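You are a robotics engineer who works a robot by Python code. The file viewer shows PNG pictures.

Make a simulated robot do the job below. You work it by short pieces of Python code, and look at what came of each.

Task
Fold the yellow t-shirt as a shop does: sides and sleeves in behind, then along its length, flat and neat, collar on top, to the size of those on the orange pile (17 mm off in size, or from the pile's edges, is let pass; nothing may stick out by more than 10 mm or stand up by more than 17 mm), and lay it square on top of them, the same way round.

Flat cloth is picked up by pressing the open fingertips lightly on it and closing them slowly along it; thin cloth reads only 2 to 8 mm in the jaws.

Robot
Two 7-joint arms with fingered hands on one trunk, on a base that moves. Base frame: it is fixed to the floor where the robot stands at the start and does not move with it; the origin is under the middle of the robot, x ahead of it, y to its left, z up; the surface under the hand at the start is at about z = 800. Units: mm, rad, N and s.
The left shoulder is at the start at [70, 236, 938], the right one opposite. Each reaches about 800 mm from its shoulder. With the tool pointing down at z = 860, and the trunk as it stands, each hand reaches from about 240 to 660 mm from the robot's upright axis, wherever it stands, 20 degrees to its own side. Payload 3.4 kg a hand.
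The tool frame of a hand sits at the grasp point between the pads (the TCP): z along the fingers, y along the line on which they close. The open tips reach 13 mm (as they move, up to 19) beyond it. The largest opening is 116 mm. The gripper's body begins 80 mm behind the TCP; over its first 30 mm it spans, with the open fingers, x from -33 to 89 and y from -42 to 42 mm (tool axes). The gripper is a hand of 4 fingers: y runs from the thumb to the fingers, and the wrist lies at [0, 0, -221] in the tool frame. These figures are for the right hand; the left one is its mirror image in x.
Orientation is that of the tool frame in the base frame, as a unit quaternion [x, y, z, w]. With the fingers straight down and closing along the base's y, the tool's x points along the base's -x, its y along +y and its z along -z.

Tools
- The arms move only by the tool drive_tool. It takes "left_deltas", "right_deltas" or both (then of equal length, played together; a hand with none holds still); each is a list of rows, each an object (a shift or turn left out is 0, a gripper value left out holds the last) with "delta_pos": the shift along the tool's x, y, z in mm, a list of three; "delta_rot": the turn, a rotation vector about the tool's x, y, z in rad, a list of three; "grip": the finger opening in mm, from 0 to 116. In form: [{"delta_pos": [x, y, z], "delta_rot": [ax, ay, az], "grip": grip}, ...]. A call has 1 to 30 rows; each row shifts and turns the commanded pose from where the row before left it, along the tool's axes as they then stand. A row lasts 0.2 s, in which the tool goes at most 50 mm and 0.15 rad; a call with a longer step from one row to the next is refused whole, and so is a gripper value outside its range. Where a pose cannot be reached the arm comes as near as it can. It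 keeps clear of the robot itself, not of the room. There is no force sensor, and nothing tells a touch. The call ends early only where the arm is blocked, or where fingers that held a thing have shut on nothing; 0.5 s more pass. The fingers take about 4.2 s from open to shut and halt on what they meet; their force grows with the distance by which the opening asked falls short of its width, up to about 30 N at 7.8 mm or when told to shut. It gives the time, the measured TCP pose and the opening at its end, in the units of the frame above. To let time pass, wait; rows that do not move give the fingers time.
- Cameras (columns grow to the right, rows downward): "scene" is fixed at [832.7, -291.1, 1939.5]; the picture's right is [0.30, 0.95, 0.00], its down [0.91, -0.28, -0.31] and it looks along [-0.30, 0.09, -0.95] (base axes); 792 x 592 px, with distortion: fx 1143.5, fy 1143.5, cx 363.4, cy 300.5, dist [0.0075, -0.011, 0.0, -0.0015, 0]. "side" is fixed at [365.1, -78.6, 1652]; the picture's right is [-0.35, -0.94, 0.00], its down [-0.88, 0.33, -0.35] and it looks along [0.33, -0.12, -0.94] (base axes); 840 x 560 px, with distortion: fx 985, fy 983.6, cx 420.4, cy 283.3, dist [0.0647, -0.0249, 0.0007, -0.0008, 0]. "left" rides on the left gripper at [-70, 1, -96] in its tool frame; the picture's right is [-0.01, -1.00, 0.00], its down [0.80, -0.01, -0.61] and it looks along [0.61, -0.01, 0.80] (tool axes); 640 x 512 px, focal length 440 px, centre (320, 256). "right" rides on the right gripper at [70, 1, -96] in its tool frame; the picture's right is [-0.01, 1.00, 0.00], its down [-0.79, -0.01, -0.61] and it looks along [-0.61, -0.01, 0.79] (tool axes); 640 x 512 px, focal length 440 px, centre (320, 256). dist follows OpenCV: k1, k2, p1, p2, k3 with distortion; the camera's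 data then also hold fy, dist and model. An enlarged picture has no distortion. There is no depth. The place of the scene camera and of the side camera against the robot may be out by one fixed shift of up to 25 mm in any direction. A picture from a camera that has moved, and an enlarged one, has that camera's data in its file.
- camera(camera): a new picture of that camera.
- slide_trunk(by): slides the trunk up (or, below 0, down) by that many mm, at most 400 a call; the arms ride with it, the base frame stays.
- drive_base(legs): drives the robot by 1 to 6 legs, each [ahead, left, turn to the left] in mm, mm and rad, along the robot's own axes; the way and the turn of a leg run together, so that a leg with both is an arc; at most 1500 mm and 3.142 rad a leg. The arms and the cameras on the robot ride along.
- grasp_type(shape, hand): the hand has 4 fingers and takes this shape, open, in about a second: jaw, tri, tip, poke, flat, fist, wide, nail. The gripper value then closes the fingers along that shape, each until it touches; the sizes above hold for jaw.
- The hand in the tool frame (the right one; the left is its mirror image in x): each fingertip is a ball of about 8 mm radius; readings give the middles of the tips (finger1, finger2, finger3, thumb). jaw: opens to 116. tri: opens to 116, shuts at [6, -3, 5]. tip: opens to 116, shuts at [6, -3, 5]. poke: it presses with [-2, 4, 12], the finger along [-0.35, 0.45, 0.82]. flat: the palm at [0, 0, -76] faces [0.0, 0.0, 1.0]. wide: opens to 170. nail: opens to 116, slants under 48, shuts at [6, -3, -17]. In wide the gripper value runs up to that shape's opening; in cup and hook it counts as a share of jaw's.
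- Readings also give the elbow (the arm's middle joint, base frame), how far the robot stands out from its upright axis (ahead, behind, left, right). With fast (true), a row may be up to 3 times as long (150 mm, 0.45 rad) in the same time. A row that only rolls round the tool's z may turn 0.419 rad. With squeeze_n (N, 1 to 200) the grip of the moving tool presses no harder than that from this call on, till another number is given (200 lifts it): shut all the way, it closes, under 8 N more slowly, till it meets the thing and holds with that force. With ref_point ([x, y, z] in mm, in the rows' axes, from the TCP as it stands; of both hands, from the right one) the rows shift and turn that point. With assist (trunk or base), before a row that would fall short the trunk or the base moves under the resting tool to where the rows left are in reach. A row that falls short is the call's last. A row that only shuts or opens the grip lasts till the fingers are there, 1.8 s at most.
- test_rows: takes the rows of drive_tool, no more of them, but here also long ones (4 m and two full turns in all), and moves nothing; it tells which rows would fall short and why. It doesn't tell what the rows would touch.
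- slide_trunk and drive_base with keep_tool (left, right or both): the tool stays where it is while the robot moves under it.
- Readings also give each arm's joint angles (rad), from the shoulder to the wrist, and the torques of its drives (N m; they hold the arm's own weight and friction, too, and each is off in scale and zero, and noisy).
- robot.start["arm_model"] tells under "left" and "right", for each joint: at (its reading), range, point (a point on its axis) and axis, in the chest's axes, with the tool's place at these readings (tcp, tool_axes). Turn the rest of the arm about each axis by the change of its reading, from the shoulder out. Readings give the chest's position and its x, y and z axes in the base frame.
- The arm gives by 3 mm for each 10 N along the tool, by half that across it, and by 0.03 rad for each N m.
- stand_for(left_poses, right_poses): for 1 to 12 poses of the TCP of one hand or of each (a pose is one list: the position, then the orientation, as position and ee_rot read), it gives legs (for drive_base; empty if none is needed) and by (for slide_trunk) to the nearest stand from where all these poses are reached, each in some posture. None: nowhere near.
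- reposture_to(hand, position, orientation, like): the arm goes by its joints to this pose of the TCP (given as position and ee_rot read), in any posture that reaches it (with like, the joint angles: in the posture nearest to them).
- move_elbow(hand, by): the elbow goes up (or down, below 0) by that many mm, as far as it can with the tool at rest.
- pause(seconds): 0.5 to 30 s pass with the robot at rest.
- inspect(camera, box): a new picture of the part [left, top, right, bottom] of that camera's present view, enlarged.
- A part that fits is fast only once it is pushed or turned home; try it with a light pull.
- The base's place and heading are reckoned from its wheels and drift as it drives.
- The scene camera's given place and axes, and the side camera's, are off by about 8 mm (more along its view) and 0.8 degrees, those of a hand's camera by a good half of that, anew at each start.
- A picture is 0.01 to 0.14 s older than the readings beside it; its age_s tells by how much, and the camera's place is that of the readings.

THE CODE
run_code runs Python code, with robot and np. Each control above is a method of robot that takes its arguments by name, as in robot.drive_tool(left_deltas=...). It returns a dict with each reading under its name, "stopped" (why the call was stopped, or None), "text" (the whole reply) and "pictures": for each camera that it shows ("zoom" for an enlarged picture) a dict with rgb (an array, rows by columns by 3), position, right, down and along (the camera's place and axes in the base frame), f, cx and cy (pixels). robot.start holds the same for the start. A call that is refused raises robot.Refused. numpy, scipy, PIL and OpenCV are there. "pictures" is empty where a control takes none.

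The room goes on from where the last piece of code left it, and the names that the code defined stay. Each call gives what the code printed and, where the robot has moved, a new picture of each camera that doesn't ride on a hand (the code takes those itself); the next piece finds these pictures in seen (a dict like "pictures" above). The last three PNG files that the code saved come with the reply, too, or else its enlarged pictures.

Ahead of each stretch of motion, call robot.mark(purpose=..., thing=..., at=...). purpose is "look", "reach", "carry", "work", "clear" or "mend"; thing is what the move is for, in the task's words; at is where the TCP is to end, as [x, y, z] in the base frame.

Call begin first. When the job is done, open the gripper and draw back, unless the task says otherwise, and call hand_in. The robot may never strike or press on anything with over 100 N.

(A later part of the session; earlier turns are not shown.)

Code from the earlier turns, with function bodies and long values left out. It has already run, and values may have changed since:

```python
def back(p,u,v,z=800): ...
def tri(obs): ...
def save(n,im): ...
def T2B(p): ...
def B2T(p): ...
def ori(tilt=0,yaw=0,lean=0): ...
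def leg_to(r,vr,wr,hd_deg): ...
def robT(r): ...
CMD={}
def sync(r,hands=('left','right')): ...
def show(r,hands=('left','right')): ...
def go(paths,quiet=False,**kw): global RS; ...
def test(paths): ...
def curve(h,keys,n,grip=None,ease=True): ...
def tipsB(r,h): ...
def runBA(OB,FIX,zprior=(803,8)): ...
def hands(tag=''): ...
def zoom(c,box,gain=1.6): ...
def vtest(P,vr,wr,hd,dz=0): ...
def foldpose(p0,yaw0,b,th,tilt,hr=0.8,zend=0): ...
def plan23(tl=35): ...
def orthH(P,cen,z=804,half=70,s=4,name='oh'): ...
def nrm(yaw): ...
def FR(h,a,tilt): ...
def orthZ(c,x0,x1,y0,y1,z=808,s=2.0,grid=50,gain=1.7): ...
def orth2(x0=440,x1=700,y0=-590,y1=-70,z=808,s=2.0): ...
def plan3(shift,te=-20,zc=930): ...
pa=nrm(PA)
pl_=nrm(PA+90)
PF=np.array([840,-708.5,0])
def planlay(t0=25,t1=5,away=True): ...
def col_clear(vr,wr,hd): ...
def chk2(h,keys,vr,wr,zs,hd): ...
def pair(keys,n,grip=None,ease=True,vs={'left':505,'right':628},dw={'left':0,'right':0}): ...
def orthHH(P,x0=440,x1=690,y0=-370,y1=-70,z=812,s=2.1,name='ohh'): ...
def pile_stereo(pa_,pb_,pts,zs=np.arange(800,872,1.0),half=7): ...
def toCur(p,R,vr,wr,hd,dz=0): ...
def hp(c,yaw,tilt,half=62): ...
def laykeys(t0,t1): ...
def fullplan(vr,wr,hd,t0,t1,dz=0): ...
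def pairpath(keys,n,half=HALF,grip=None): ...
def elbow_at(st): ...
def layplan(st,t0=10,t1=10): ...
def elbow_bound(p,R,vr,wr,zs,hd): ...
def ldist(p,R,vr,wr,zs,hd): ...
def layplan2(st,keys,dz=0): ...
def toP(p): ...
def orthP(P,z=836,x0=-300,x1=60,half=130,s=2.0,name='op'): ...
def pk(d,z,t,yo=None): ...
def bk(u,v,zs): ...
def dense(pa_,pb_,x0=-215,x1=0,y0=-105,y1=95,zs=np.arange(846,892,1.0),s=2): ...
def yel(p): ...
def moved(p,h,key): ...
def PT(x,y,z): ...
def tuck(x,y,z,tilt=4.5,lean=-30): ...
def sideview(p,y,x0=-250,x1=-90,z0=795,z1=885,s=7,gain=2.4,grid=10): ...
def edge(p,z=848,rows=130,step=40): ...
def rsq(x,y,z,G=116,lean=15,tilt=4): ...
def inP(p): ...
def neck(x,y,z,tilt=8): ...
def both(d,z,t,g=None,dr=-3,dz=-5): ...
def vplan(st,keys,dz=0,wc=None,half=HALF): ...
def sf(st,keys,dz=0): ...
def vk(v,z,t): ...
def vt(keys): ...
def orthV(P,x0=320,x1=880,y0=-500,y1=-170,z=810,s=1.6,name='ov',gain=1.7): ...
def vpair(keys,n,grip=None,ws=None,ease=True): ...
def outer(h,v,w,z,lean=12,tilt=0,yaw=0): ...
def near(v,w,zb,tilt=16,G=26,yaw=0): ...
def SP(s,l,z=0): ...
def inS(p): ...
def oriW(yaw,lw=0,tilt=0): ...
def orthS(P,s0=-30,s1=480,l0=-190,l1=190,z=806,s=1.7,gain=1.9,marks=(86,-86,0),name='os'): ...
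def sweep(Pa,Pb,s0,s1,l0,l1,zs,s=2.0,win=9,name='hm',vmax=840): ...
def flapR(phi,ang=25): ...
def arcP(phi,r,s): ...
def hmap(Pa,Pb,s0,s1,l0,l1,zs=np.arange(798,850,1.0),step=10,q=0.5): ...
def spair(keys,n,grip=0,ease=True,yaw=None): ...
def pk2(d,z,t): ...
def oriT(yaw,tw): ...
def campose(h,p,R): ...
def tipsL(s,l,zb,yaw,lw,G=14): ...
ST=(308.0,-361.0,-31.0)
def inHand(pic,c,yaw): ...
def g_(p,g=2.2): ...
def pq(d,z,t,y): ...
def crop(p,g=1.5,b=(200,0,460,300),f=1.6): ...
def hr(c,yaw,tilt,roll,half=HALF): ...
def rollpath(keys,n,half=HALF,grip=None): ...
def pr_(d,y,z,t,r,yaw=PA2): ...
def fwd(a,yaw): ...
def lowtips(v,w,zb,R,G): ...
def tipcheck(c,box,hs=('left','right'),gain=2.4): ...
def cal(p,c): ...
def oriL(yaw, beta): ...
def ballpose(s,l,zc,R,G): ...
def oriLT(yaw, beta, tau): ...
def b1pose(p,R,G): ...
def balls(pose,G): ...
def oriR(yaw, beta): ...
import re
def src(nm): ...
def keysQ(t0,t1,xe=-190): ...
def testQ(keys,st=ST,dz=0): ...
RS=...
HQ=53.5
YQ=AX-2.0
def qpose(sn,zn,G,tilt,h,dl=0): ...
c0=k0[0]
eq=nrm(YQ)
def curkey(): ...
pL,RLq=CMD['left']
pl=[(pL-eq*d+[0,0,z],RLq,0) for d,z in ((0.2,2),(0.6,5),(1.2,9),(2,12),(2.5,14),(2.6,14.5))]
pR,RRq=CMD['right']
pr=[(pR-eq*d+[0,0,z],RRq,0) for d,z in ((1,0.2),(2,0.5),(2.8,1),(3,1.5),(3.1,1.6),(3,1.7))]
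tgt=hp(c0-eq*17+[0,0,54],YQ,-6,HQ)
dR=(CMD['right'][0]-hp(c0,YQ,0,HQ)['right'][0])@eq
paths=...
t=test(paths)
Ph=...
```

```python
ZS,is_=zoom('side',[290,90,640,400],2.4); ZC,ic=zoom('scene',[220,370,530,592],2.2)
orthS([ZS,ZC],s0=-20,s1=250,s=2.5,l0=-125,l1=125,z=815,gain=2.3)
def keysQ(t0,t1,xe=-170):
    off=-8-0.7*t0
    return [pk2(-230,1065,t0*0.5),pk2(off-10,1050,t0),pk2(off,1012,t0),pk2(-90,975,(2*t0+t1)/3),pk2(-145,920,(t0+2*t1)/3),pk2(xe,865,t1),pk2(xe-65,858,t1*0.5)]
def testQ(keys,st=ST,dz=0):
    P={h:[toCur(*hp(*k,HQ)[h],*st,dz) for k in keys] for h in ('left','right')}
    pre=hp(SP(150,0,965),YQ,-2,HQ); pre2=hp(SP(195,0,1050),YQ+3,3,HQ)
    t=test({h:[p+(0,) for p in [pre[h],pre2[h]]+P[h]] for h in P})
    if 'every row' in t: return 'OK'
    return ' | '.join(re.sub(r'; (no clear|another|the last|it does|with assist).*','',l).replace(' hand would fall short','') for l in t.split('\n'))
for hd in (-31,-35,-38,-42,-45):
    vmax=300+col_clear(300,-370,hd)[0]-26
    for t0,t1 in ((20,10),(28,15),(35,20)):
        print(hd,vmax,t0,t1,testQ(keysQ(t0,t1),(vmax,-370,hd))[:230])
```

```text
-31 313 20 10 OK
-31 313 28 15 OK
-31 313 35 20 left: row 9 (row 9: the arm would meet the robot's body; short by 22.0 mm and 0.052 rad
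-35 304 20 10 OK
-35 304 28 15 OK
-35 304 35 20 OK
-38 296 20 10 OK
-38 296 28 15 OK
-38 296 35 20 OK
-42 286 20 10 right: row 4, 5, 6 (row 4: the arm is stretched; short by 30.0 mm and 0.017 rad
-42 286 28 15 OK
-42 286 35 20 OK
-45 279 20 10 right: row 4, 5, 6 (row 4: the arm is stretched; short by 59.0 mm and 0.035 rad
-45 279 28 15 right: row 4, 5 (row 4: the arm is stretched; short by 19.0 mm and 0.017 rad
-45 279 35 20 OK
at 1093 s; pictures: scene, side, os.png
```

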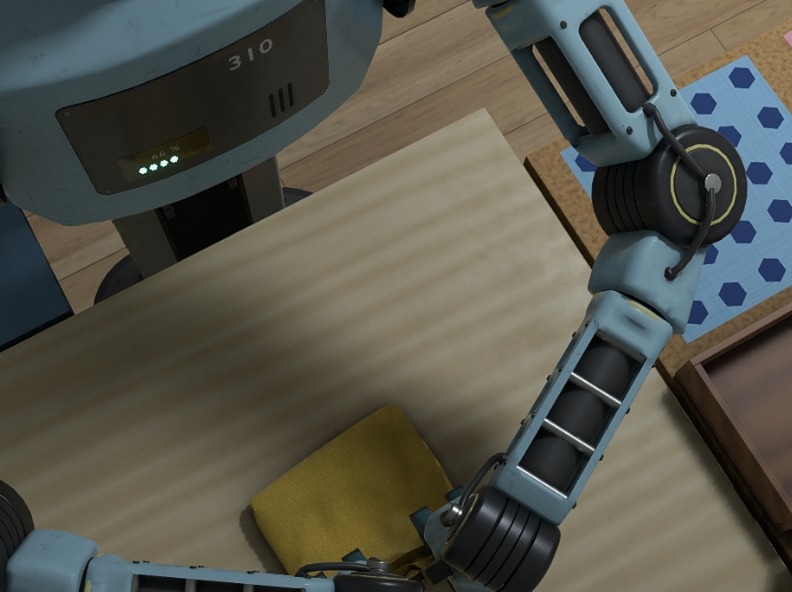

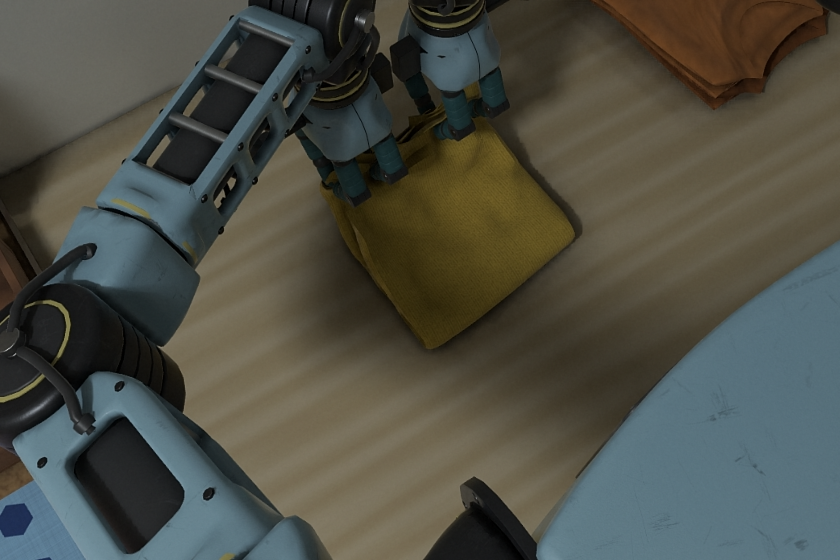

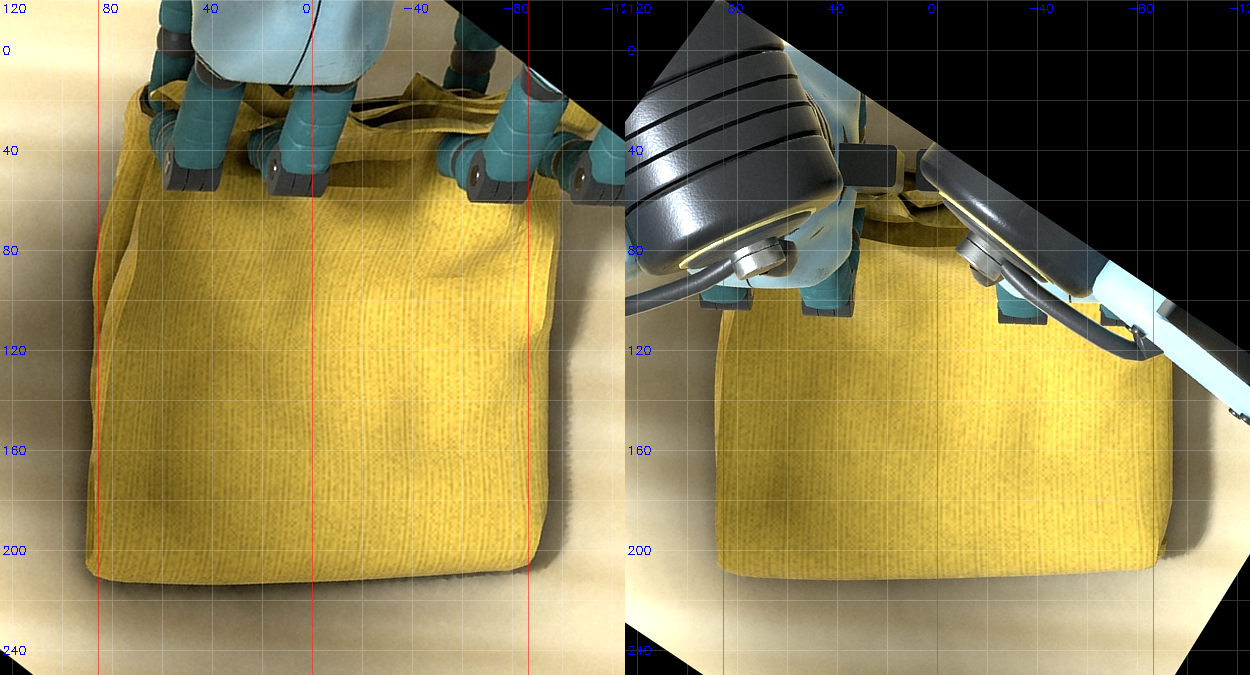

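```python
ST=(300.0,-368.0,-36.0); PA2=15.7
kc=hp(*pk2(-205,1065,14),HQ); kc={h:toCur(*kc[h],*ST) for h in kc}
cc=(kc['left'][0]+kc['right'][0])/2; yc=PA2-ST[2]+robT(RS)[3]; print(cc,yc,col_clear(*ST))
cam=kc['right'][0]+kc['right'][1]@np.array([89,0,-96]); print('right camera',cam.round())
lift1=pairpath([curkey(),(SP(98,-2.5,935),YQ+1,-4),(SP(150,-3,985),YQ+2,-1),(SP(176,-4,1035),YQ+3,2)],13,half=HQ,grip=0)
sv=dict(CMD)
for h in lift1: CMD[h]=lift1[h][-1][:2]
lift2=pairpath([curkey(),((curkey()[0]+cc)/2+[0,0,10],(yc+YQ+3)/2,8),(cc,yc,14)],13,half=HQ,grip=0)
CMD.update(sv)
t=test({h:lift1[h]+lift2[h] for h in lift1}); print(t)
if 'every row' in t:
    robot.mark(purpose='carry',thing='folded yellow t-shirt to the orange pile',at=T2B(hp(*pk2(-170,865,15),HQ)['left'][0]).tolist())
    go(lift1); Ph=hands()
    ZS,is_=zoom('side',[330,90,700,400],2.4); ZC,ic=zoom('scene',[200,380,500,592],2.4); save('zs',is_); save('zc',ic)
```

```text
[ 771.323 -472.573 1065.   ] 51.89047993385195 (27, 140)
right camera [ 869. -579. 1158.]
every row is in reach
left t 1095.9 pos [ 602.5 -327.4 1034.9] err [ 0.4 -0.4 -0.1] rot [ 0.001  0.002 -0.002] gap 15.4
    tips [[-18.8, 5.9, 0.1], [19.5, 8.9, 0.9], [18.6, -7.9, 2.4], [-17.9, -10.4, 1.2]] q [1.42, 0.46, -1.4, 2.14, -1.66, 1.74, 1.77] tq [11.61, -0.68, 5.65, 0.1, 0.01, 0.04, -0.06]
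right t 1095.9 pos [ 614.5 -434.2 1035.7] err [ 0.1 -0.9  0.7] rot [0.006 0.    0.001] gap 12.2
    tips [[18.8, 6.8, 2.6], [-19.3, 9.0, 1.7], [-19.0, -8.9, 2.7], [17.8, -9.5, 2.4]] q [1.35, 0.63, -1.32, 2.21, -1.68, 1.76, 1.43] tq [9.61, -0.6, 6.04, 0.04, -0.06, 0.01, 0.04]
at 1098 s; pictures: scene, side, hands.png, zs.png, zc.png
```

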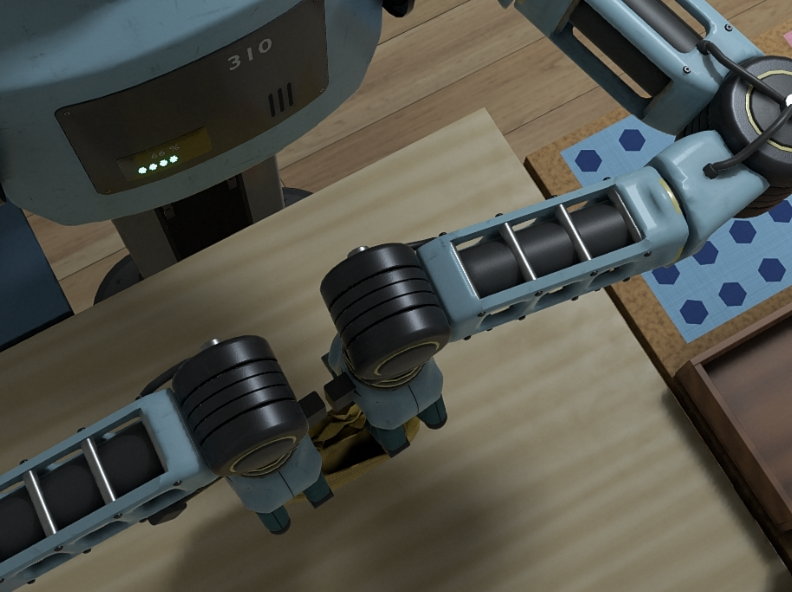

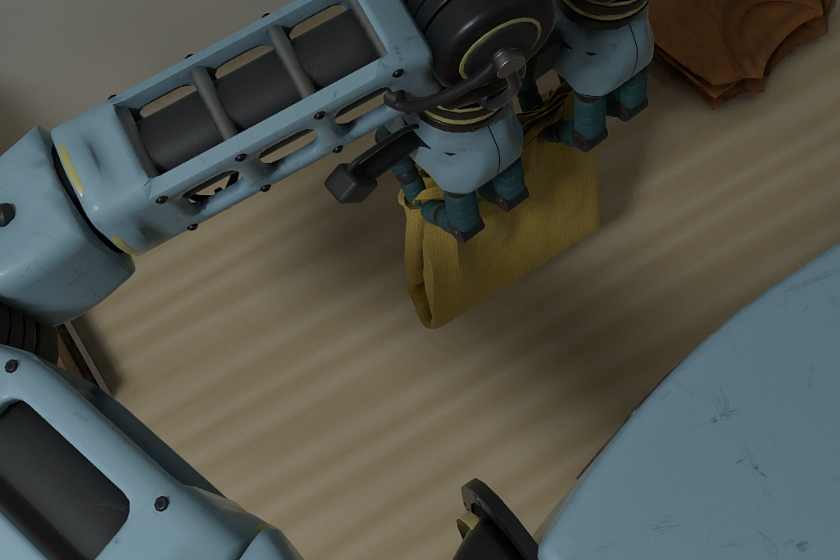

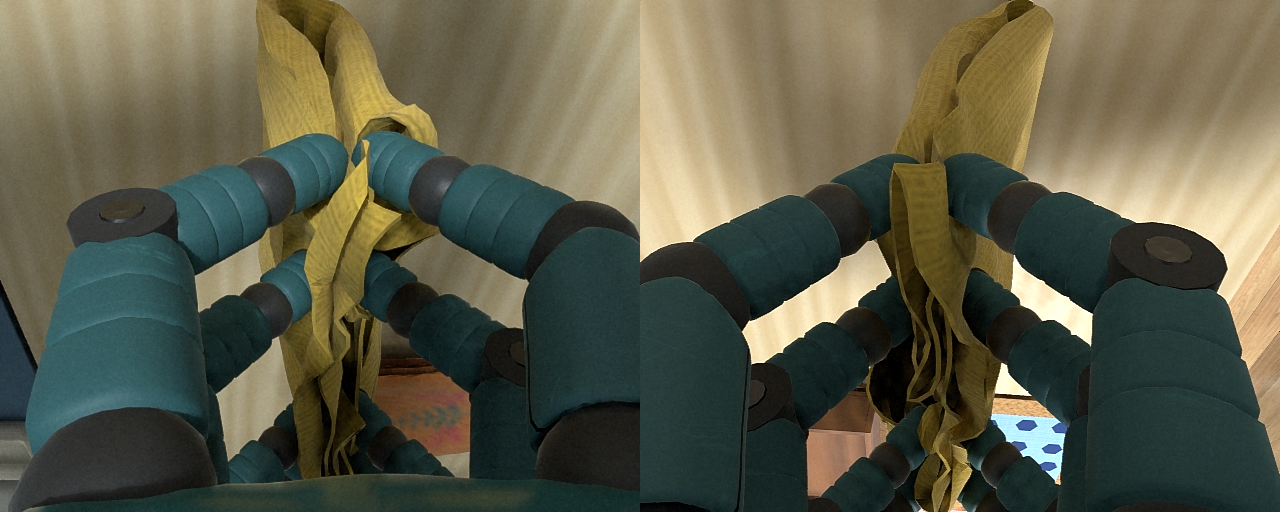

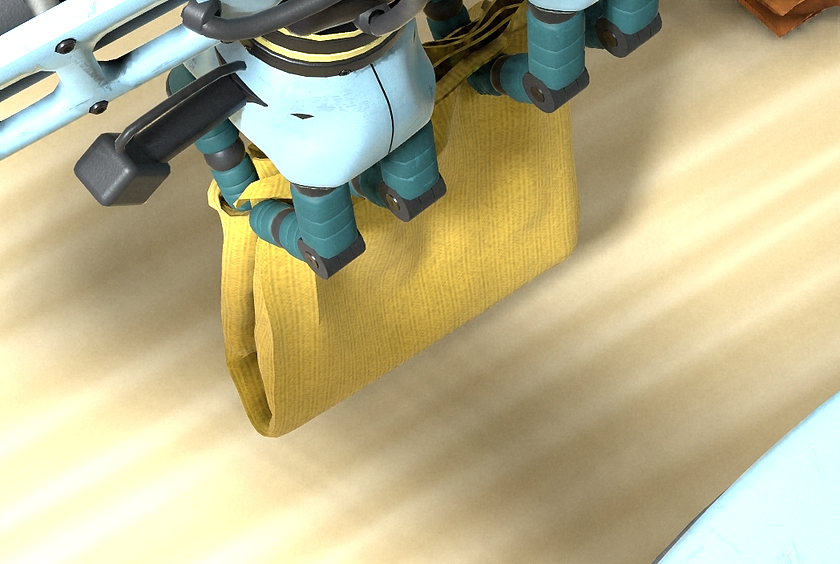

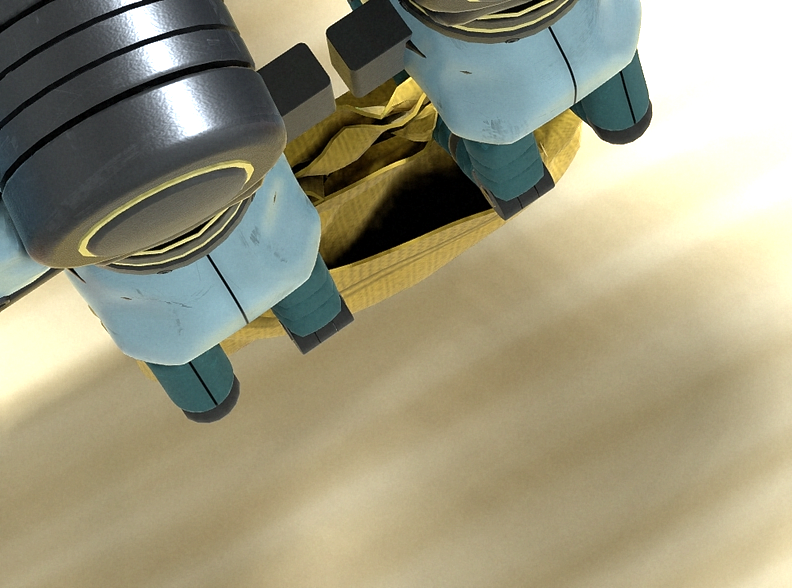

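```python
cm=(B2T(RS['left_position'])+B2T(RS['right_position']))/2; y_=curkey()[1]; fa=nrm(y_); fl=nrm(y_+90)
def rel(p): d=np.array(p)-cm; return np.array([d@fa,d@fl,d[2]]).round(0)
X,e=tri([(ZS,575,250),(Ph['right'],378,1)]); print('right bottom',rel(X),e)
for z in (-170,-180,-190): print(z,rel(back(ZS,270,437,cm[2]+z)),rel(back(ZS,575,252,cm[2]+z)),rel(back(Ph['right'],378,1,cm[2]+z)))
go(lift2)
print('right elbow now',B2T(RS['right_elbow']).round(0),'at the pile stand',elbow_at(ST).round(0),RS['stands out'])
Ph=hands(); ZS,is_=zoom('side',[400,0,700,240],2.4); save('zs',is_)
```

```text
right bottom [ -40.  -88. -188.] [7.701428827729443, 7.701428827729524]
-170 [ -32.   91. -170.] [ -52.  -83. -170.] [ -32.  -87. -170.]
-180 [ -30.   89. -180.] [ -49.  -87. -180.] [ -32.  -85. -180.]
-190 [ -27.   87. -190.] [ -47.  -91. -190.] [ -33.  -84. -190.]
left t 1102.7 pos [ 729.9 -440.4 1064.8] err [ 0.7 -0.9 -0.2] rot [ 0.001  0.    -0.001] gap 15.0
    tips [[-18.8, 5.9, 0.1], [19.5, 8.9, 0.9], [18.6, -7.9, 2.4], [-18.9, -10.1, 1.7]] q [1.63, -0.14, -1.51, 1.22, -1.73, 1.79, 2.24] tq [13.36, 0.18, 5.29, -0.55, -0.27, 0.21, -0.03]
right t 1102.7 pos [ 813.6 -505.9 1065.3] err [ 0.2 -0.3  0.3] rot [ 0.002  0.002 -0.002] gap 12.2
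    tips [[18.8, 6.8, 2.6], [-18.9, 8.3, 2.1], [-19.0, -8.9, 2.7], [18.8, -9.3, 1.7]] q [1.4, 0.7, -1.22, 1.6, -1.69, 1.56, -0.04] tq [12.35, -0.22, 6.49, 0.36, -0.12, -0.32, 0.06]
right elbow now [ 561. -752. 1214.] at the pile stand [ 307. -864. 1214.] [610.0, 260.0, 290.0, 470.0]
at 1104 s; pictures: scene, side, hands.png, zs.png
```

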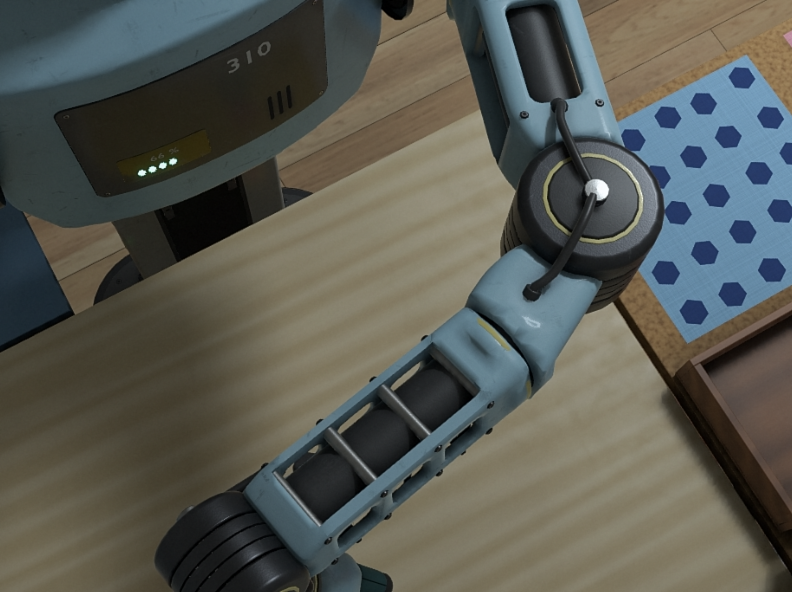

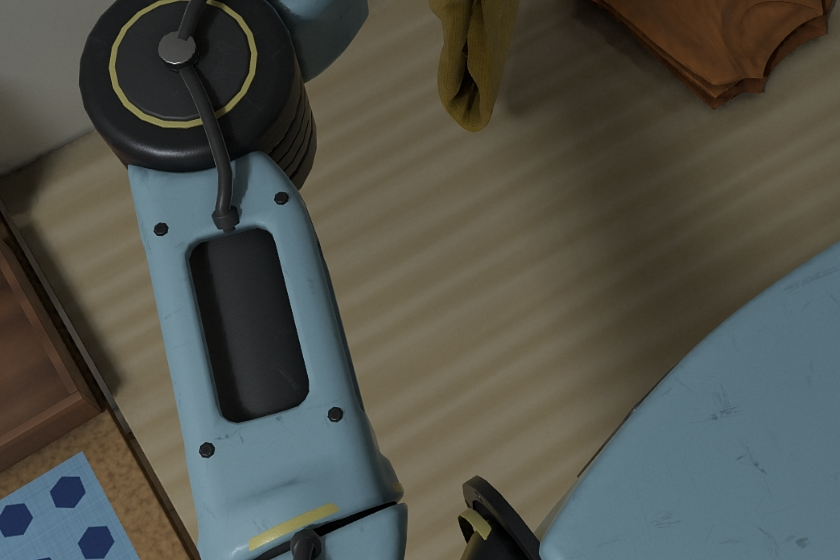

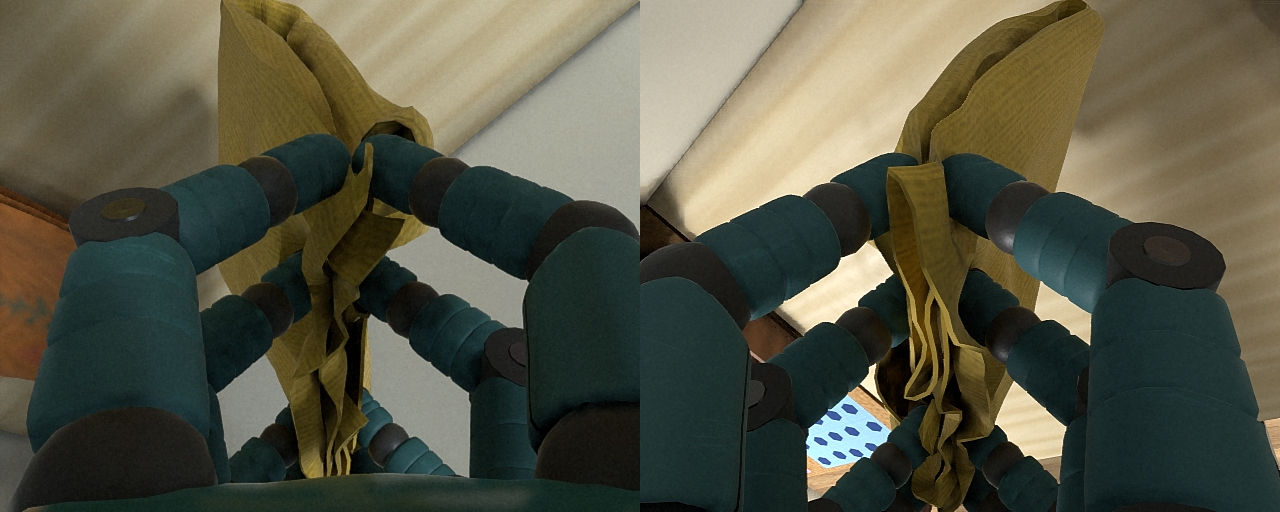

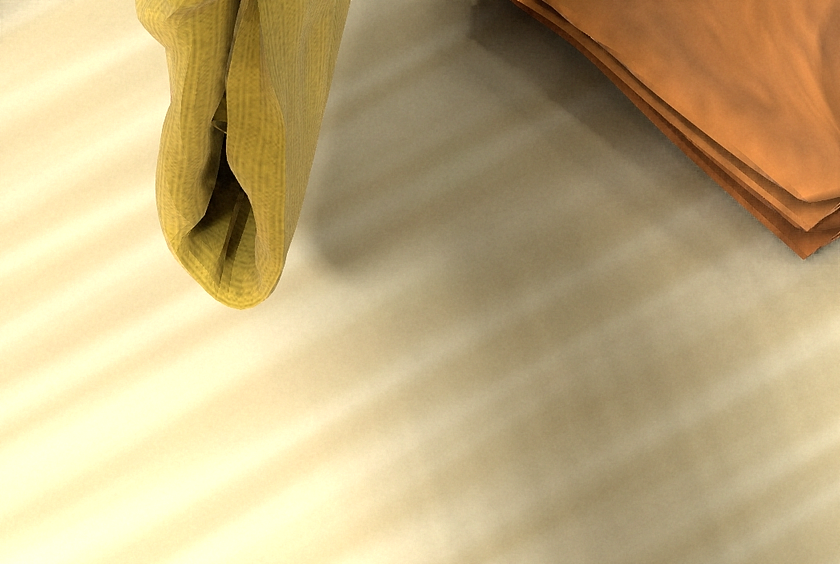

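```python
RS=robot.move_elbow(hand='right',by=150); print(RS['stopped']); show(RS,['right'])
ST=(300.0,-364.0,-36.0)
print('right elbow now',B2T(RS['right_elbow']).round(0),'at the pile stand',elbow_at(ST).round(0),RS['stands out'])
for t0,xo in ((25,15),(30,8),(35,2),(40,-3)):
    keys=[pk2(-110,1058,(14+t0)/2),pk2(xo,1048,t0),pk2(xo,1018,t0),pk2(-70,990,t0*0.85),pk2(-135,925,t0*0.7),pk2(-165,868,15),pk2(-235,858,8)]
    P={h:[toCur(*hp(*k,HQ)[h],*ST)+(0,) for k in keys] for h in ('left','right')}
    print(t0,xo,test(P)[:200])
```

```text
None
right t 1106.6 pos [ 813.9 -506.  1065.3] err [ 0.5 -0.4  0.3] rot [0.004 0.002 0.006] gap 12.2
    tips [[18.8, 6.8, 2.6], [-18.9, 8.3, 2.1], [-19.0, -8.9, 2.7], [18.8, -9.3, 1.7]] q [2.18, 0.58, -2.3, 1.6, -1.0, 1.0, -0.19] tq [11.27, -2.04, 5.93, -3.1, -0.05, -0.29, -0.01]
right elbow now [ 545. -727. 1366.] at the pile stand [ 309. -830. 1366.] [610.0, 260.0, 290.0, 450.0]
25 15 right hand would fall short: row 2, 3 (row 2: the arm is stretched; short by 13.0 mm and 0.017 rad; another posture of the arm reaches the last pose; with assist the robot looks for a place from which
30 8 every row is in reach
35 2 every row is in reach
40 -3 every row is in reach
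at 1107 s; pictures: scene, side
```

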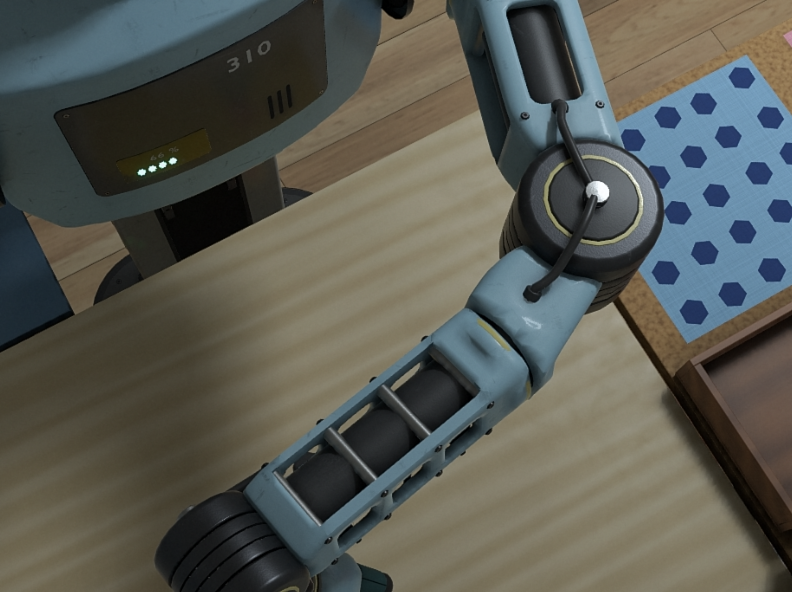

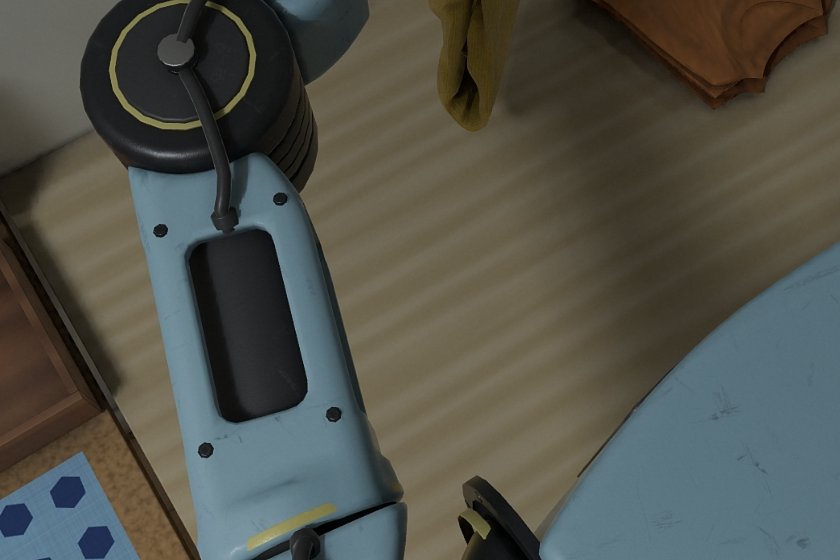

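```python
leg=leg_to(RS,300.0,-364.0,-35.0); print(leg)
RS=robot.drive_base(legs=[leg]); print(RS['stopped'],robT(RS),col_clear(*[robT(RS)[i] for i in (0,1,3)])); sync(RS); show(RS)
print('elbow',B2T(RS['right_elbow']).round(0))
def inP(p): d=np.array([p[0],p[1],0.])-PF; return np.array([d@pa,d@pl_,p[2]]).round(1)
k0=curkey(); print(inP(k0[0]),k0[1:])
Ph=hands(); orthP([Ph['left'],Ph['right']],z=838,x0=-300,x1=100,half=130,s=2.4)
save('zs',zoom('side',[560,0,840,190],2.4)[1])
```

```text
[39.40401233541865, 3.6878212436320017, -0.6141897402027128]
None (np.float64(302.61000519768595), np.float64(-366.7844527161102), 1243.3, np.float64(-36.364227395494574)) (24, 142)
left t 1109.4 pos [ 631.  -707.3 1064.9] err [0. 0. 0.] rot [0. 0. 0.] gap 15.0
    tips [[-18.8, 5.9, 0.1], [19.5, 8.9, 0.9], [18.6, -7.9, 2.4], [-18.9, -10.1, 1.7]] q [1.62, -0.14, -1.5, 1.22, -1.74, 1.8, 2.24] tq [13.24, -0.26, 5.5, -0.31, -0.28, 0.24, -0.05]
right t 1109.4 pos [ 659.8 -809.2 1065.7] err [0. 0. 0.] rot [0. 0. 0.] gap 12.0
    tips [[18.8, 6.8, 2.6], [-18.9, 8.3, 2.1], [-19.0, -8.9, 2.7], [17.4, -8.6, 2.2]] q [2.18, 0.58, -2.3, 1.6, -1.0, 1.0, -0.18] tq [11.15, -0.94, 5.39, -3.09, -0.08, -0.32, 0.03]
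elbow [ 312. -828. 1366.]
[-200.8   -4.  1065.3] (np.float64(15.740671858044976), np.float64(14.030420841704725))
at 1111 s; pictures: scene, side, hands.png, op.png, zs.png
```

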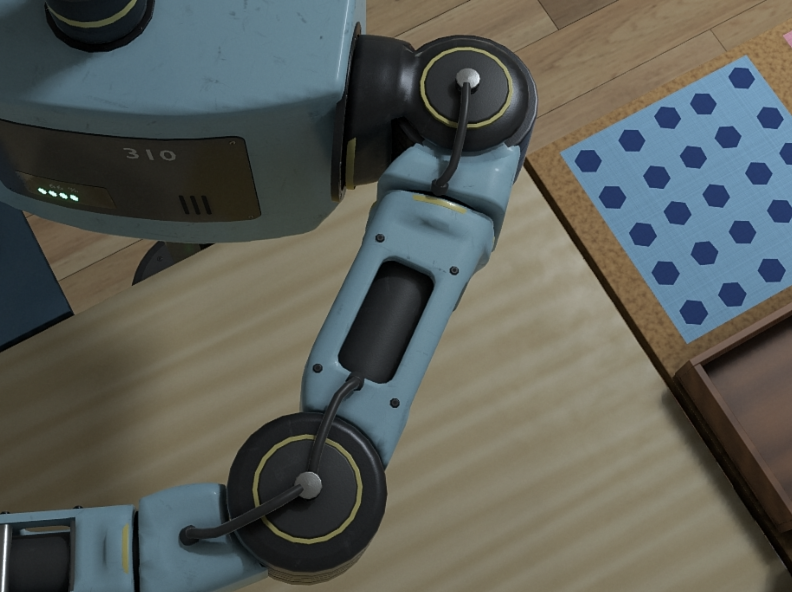

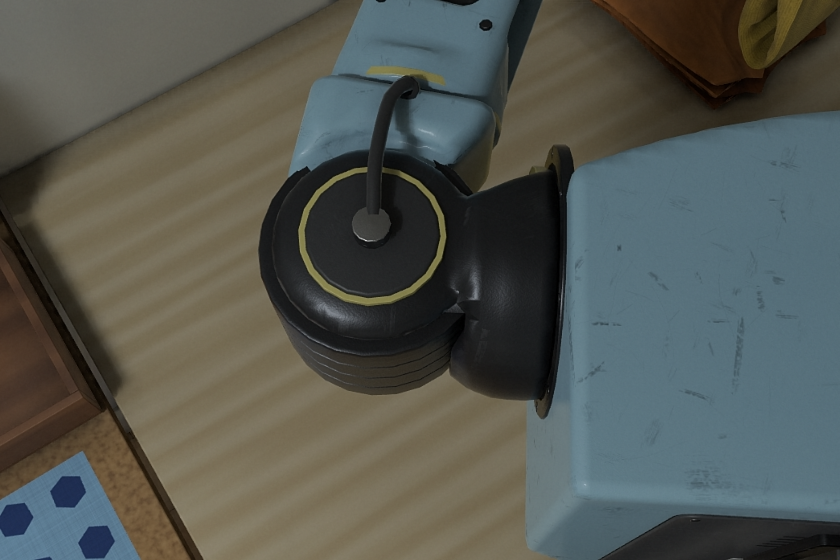

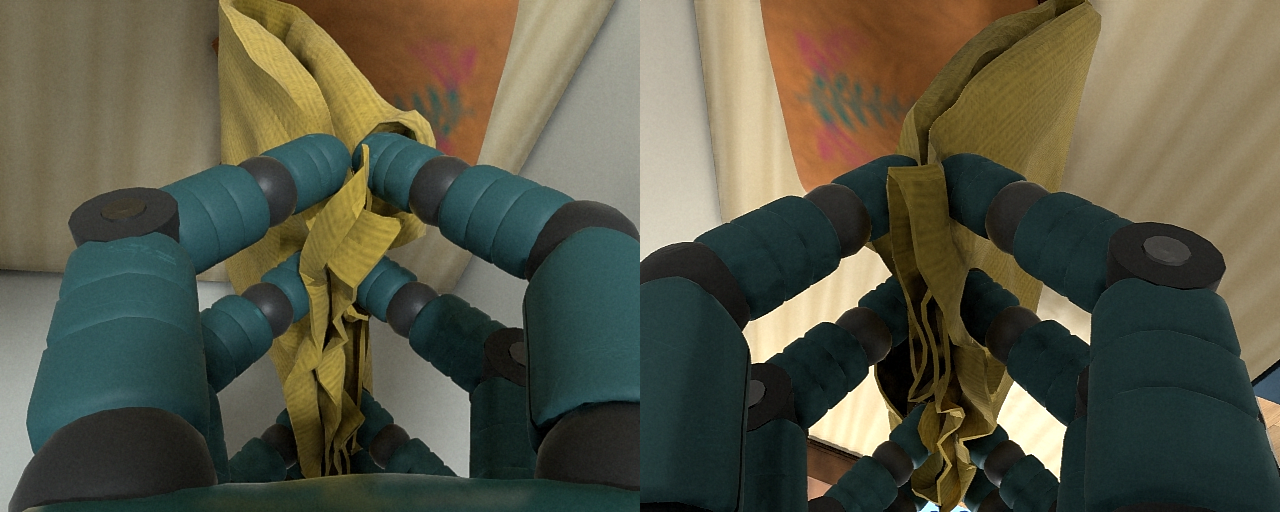

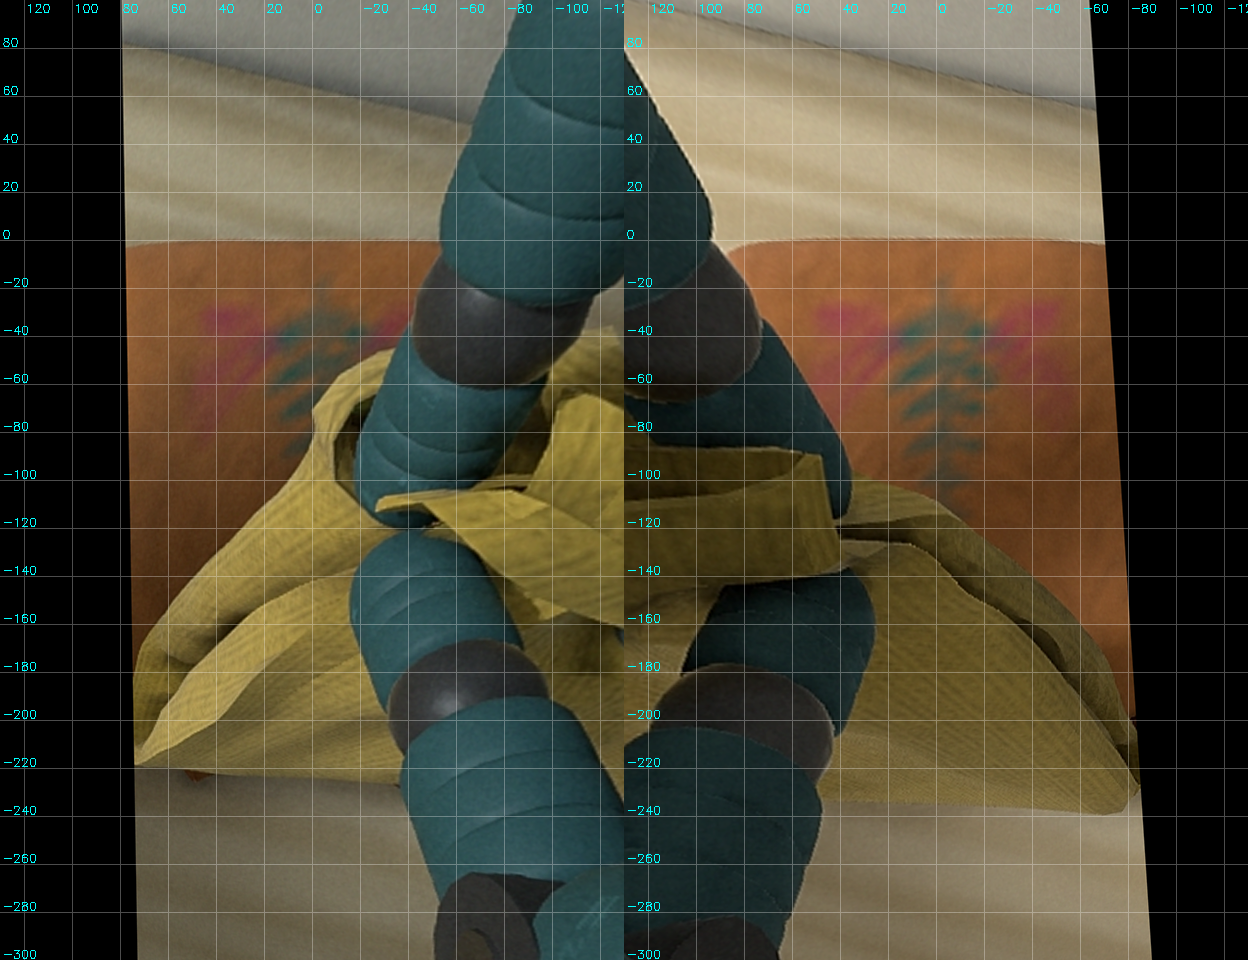

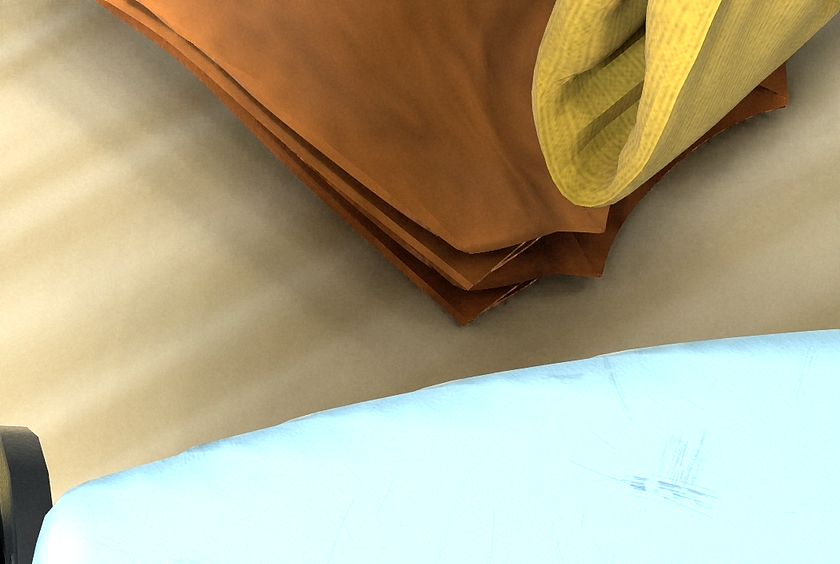

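```python
def pkk(x,y,z,t,yaw): return (PF+pa*x+pl_*y+[0,0,z],yaw,t)
paths=pairpath([curkey(),pkk(-100,-3,1062,22,18),pkk(-4,-2,1054,31,21)],14,half=HQ,grip=0)
t=test({h:paths[h]+[hp(*pkk(8,-2,1025,33,23),HQ)[h]+(0,)] for h in paths}); print(t)
if 'every row' in t:
    go(paths); print('elbow',B2T(RS['right_elbow']).round(0))
    RS=robot.pause(seconds=0.6)
    Ph=hands(); orthP([Ph['left'],Ph['right']],z=875,x0=-200,x1=100,half=130,s=2.4)
    ZS,im=zoom('side',[520,0,800,160],2.4); save('zs',im)
    for h in Ph: print(h,inP(Ph[h]['position']))
```

```text
every row is in reach
left t 1115.3 pos [ 817.1 -660.5 1053.9] err [-0.2  0.9 -0.1] rot [-0.     0.003 -0.002] gap 14.7
    tips [[-18.8, 5.9, 0.1], [19.5, 8.9, 0.9], [18.6, -7.9, 2.4], [-18.9, -10.1, 1.7]] q [1.65, 0.05, -1.69, 1.1, -1.93, 1.74, 2.02] tq [16.11, 0.11, 5.28, -1.17, -0.7, 0.3, -0.13]
right t 1115.3 pos [ 856.  -762.  1054.1] err [ 0.3 -0.6  0.1] rot [-0.002 -0.002  0.   ] gap 11.8
    tips [[18.8, 6.8, 2.6], [-18.9, 8.3, 2.1], [-19.0, -8.9, 2.7], [17.4, -8.6, 2.2]] q [1.72, 0.07, -1.95, 0.7, -0.93, 0.96, -0.52] tq [14.93, 0.31, 4.32, -2.23, 0.09, -0.64, 0.07]
elbow [ 446. -755. 1273.]
left [ -76.1  110.5 1135.9]
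right [ -38.9 -133.3 1130.7]
at 1116 s; pictures: scene, side, hands.png, op.png, zs.png
```

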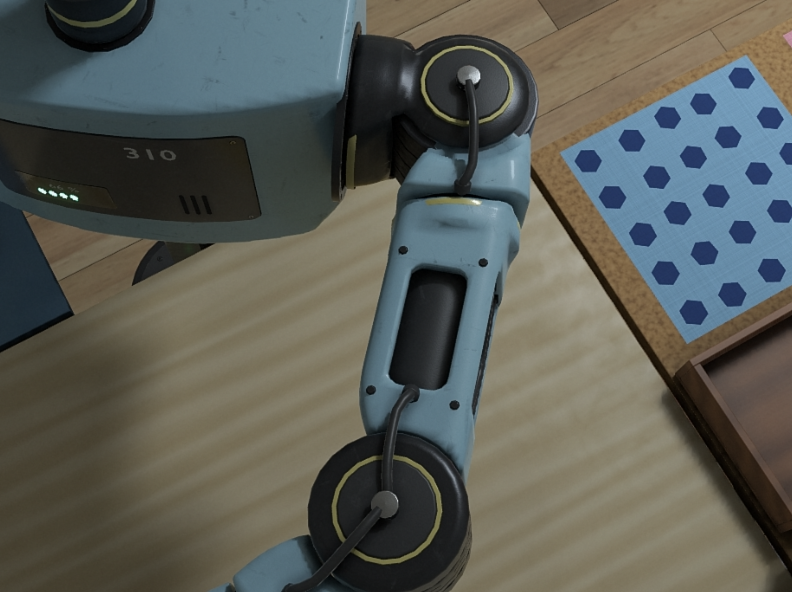

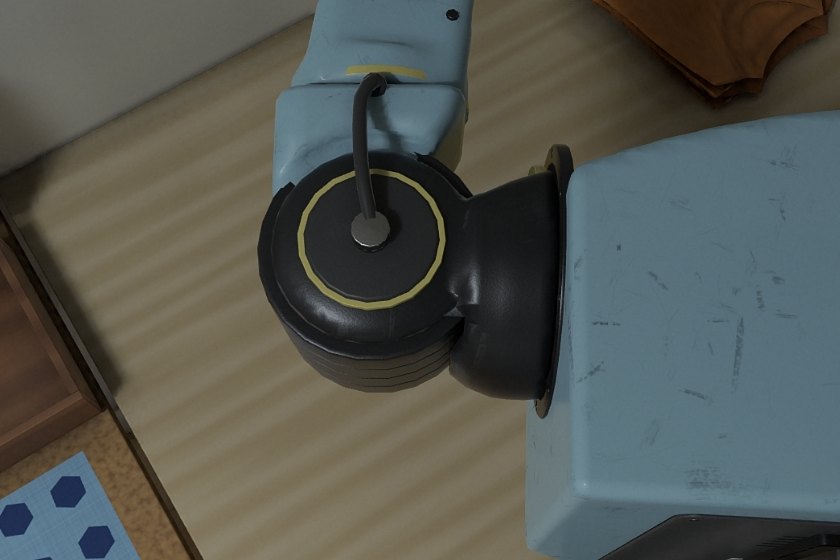

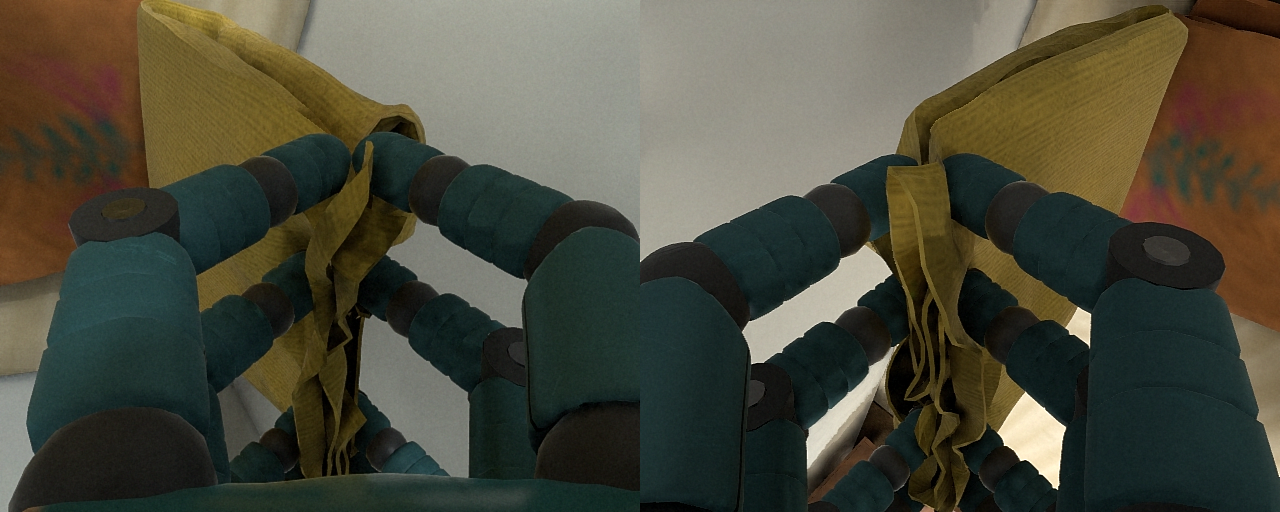

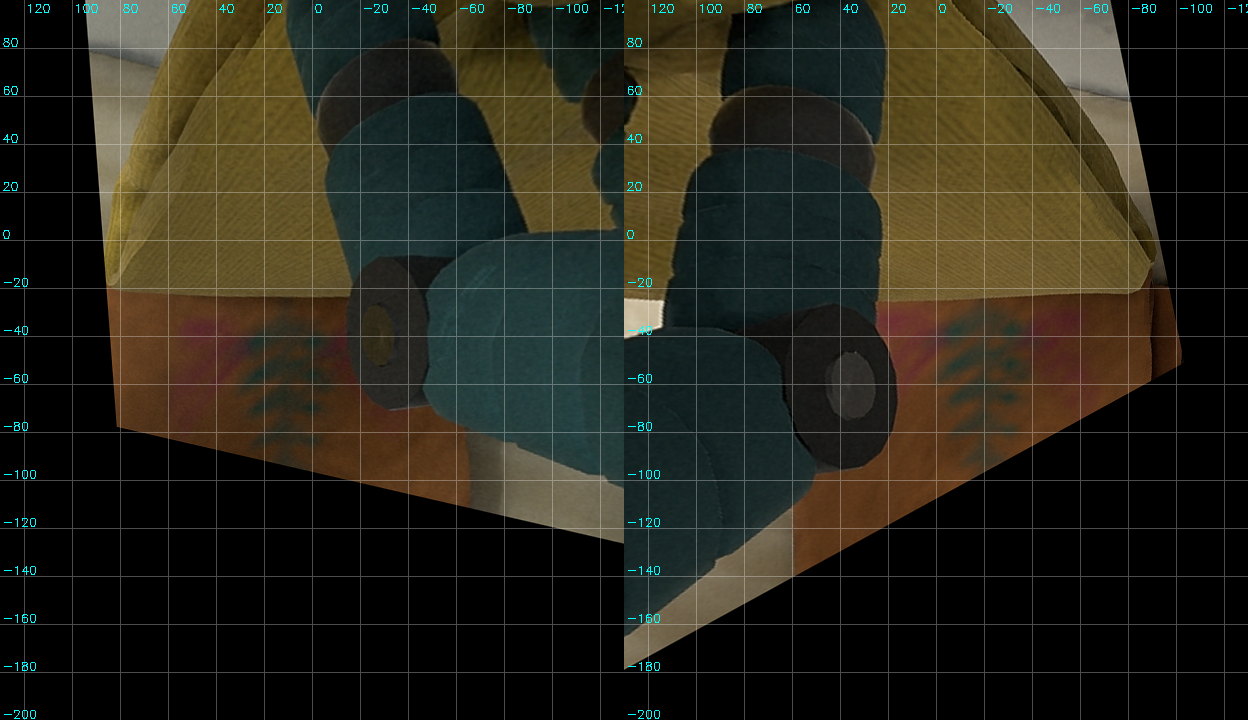

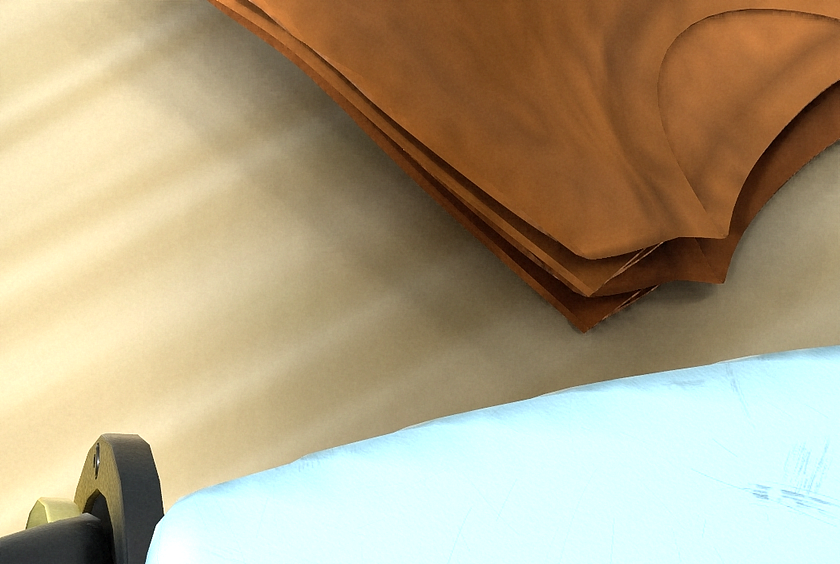

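```python
keys=[curkey(),pkk(9,1,1042,33,21),pkk(11,1,1021,33,21),pkk(-36,-0.5,1014,33,20.5),pkk(-81,-3,998,32,19.6),pkk(-118,-5,970,30,18.8)]
paths=pairpath(keys,20,half=HQ,grip=0)
rest=[pkk(-148,-7,935,27,18.2),pkk(-164,-8,901,23,17.8),pkk(-171,-8.5,870,18,17.5),pkk(-235,-10,858,8,17.5)]
t=test({h:paths[h]+[hp(*k,HQ)[h]+(0,) for k in rest] for h in paths}); print(t)
if 'every row' in t:
    go(paths); print('elbow',B2T(RS['right_elbow']).round(0))
    Ph=hands(); orthP([Ph['left'],Ph['right']],z=848,x0=-220,x1=80,half=130,s=2.4)
    ZS,im=zoom('side',[520,0,800,160],2.4); save('zs',im)
    for h in Ph: print(h,inP(Ph[h]['position']))
```

```text
every row is in reach
left t 1120.4 pos [ 708.9 -688.8  970.2] err [-0.1  0.8  0.2] rot [0.    0.002 0.003] gap 14.7
    tips [[-18.8, 5.9, 0.1], [19.5, 8.9, 0.9], [18.6, -7.9, 2.4], [-18.9, -10.1, 1.7]] q [1.5, -0.15, -1.75, 1.13, -1.97, 1.72, 2.25] tq [13.34, -0.87, 5.36, -0.11, -0.56, 0.31, -0.05]
right t 1120.4 pos [ 743.5 -791.1  969.7] err [ 0.  -0.1 -0.3] rot [-0.     0.004 -0.   ] gap 11.8
    tips [[18.8, 6.8, 2.6], [-18.9, 8.3, 2.1], [-19.0, -8.9, 2.7], [17.4, -8.6, 2.2]] q [1.81, 0.49, -2.19, 1.4, -1.09, 0.62, -0.3] tq [12.6, -0.93, 6.05, -2.23, 0.04, -0.49, 0.02]
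elbow [ 357. -834. 1286.]
left [-185.   110.1 1053.3]
right [-156.3 -134.3 1047.4]
at 1121 s; pictures: scene, side, hands.png, op.png, zs.png
```

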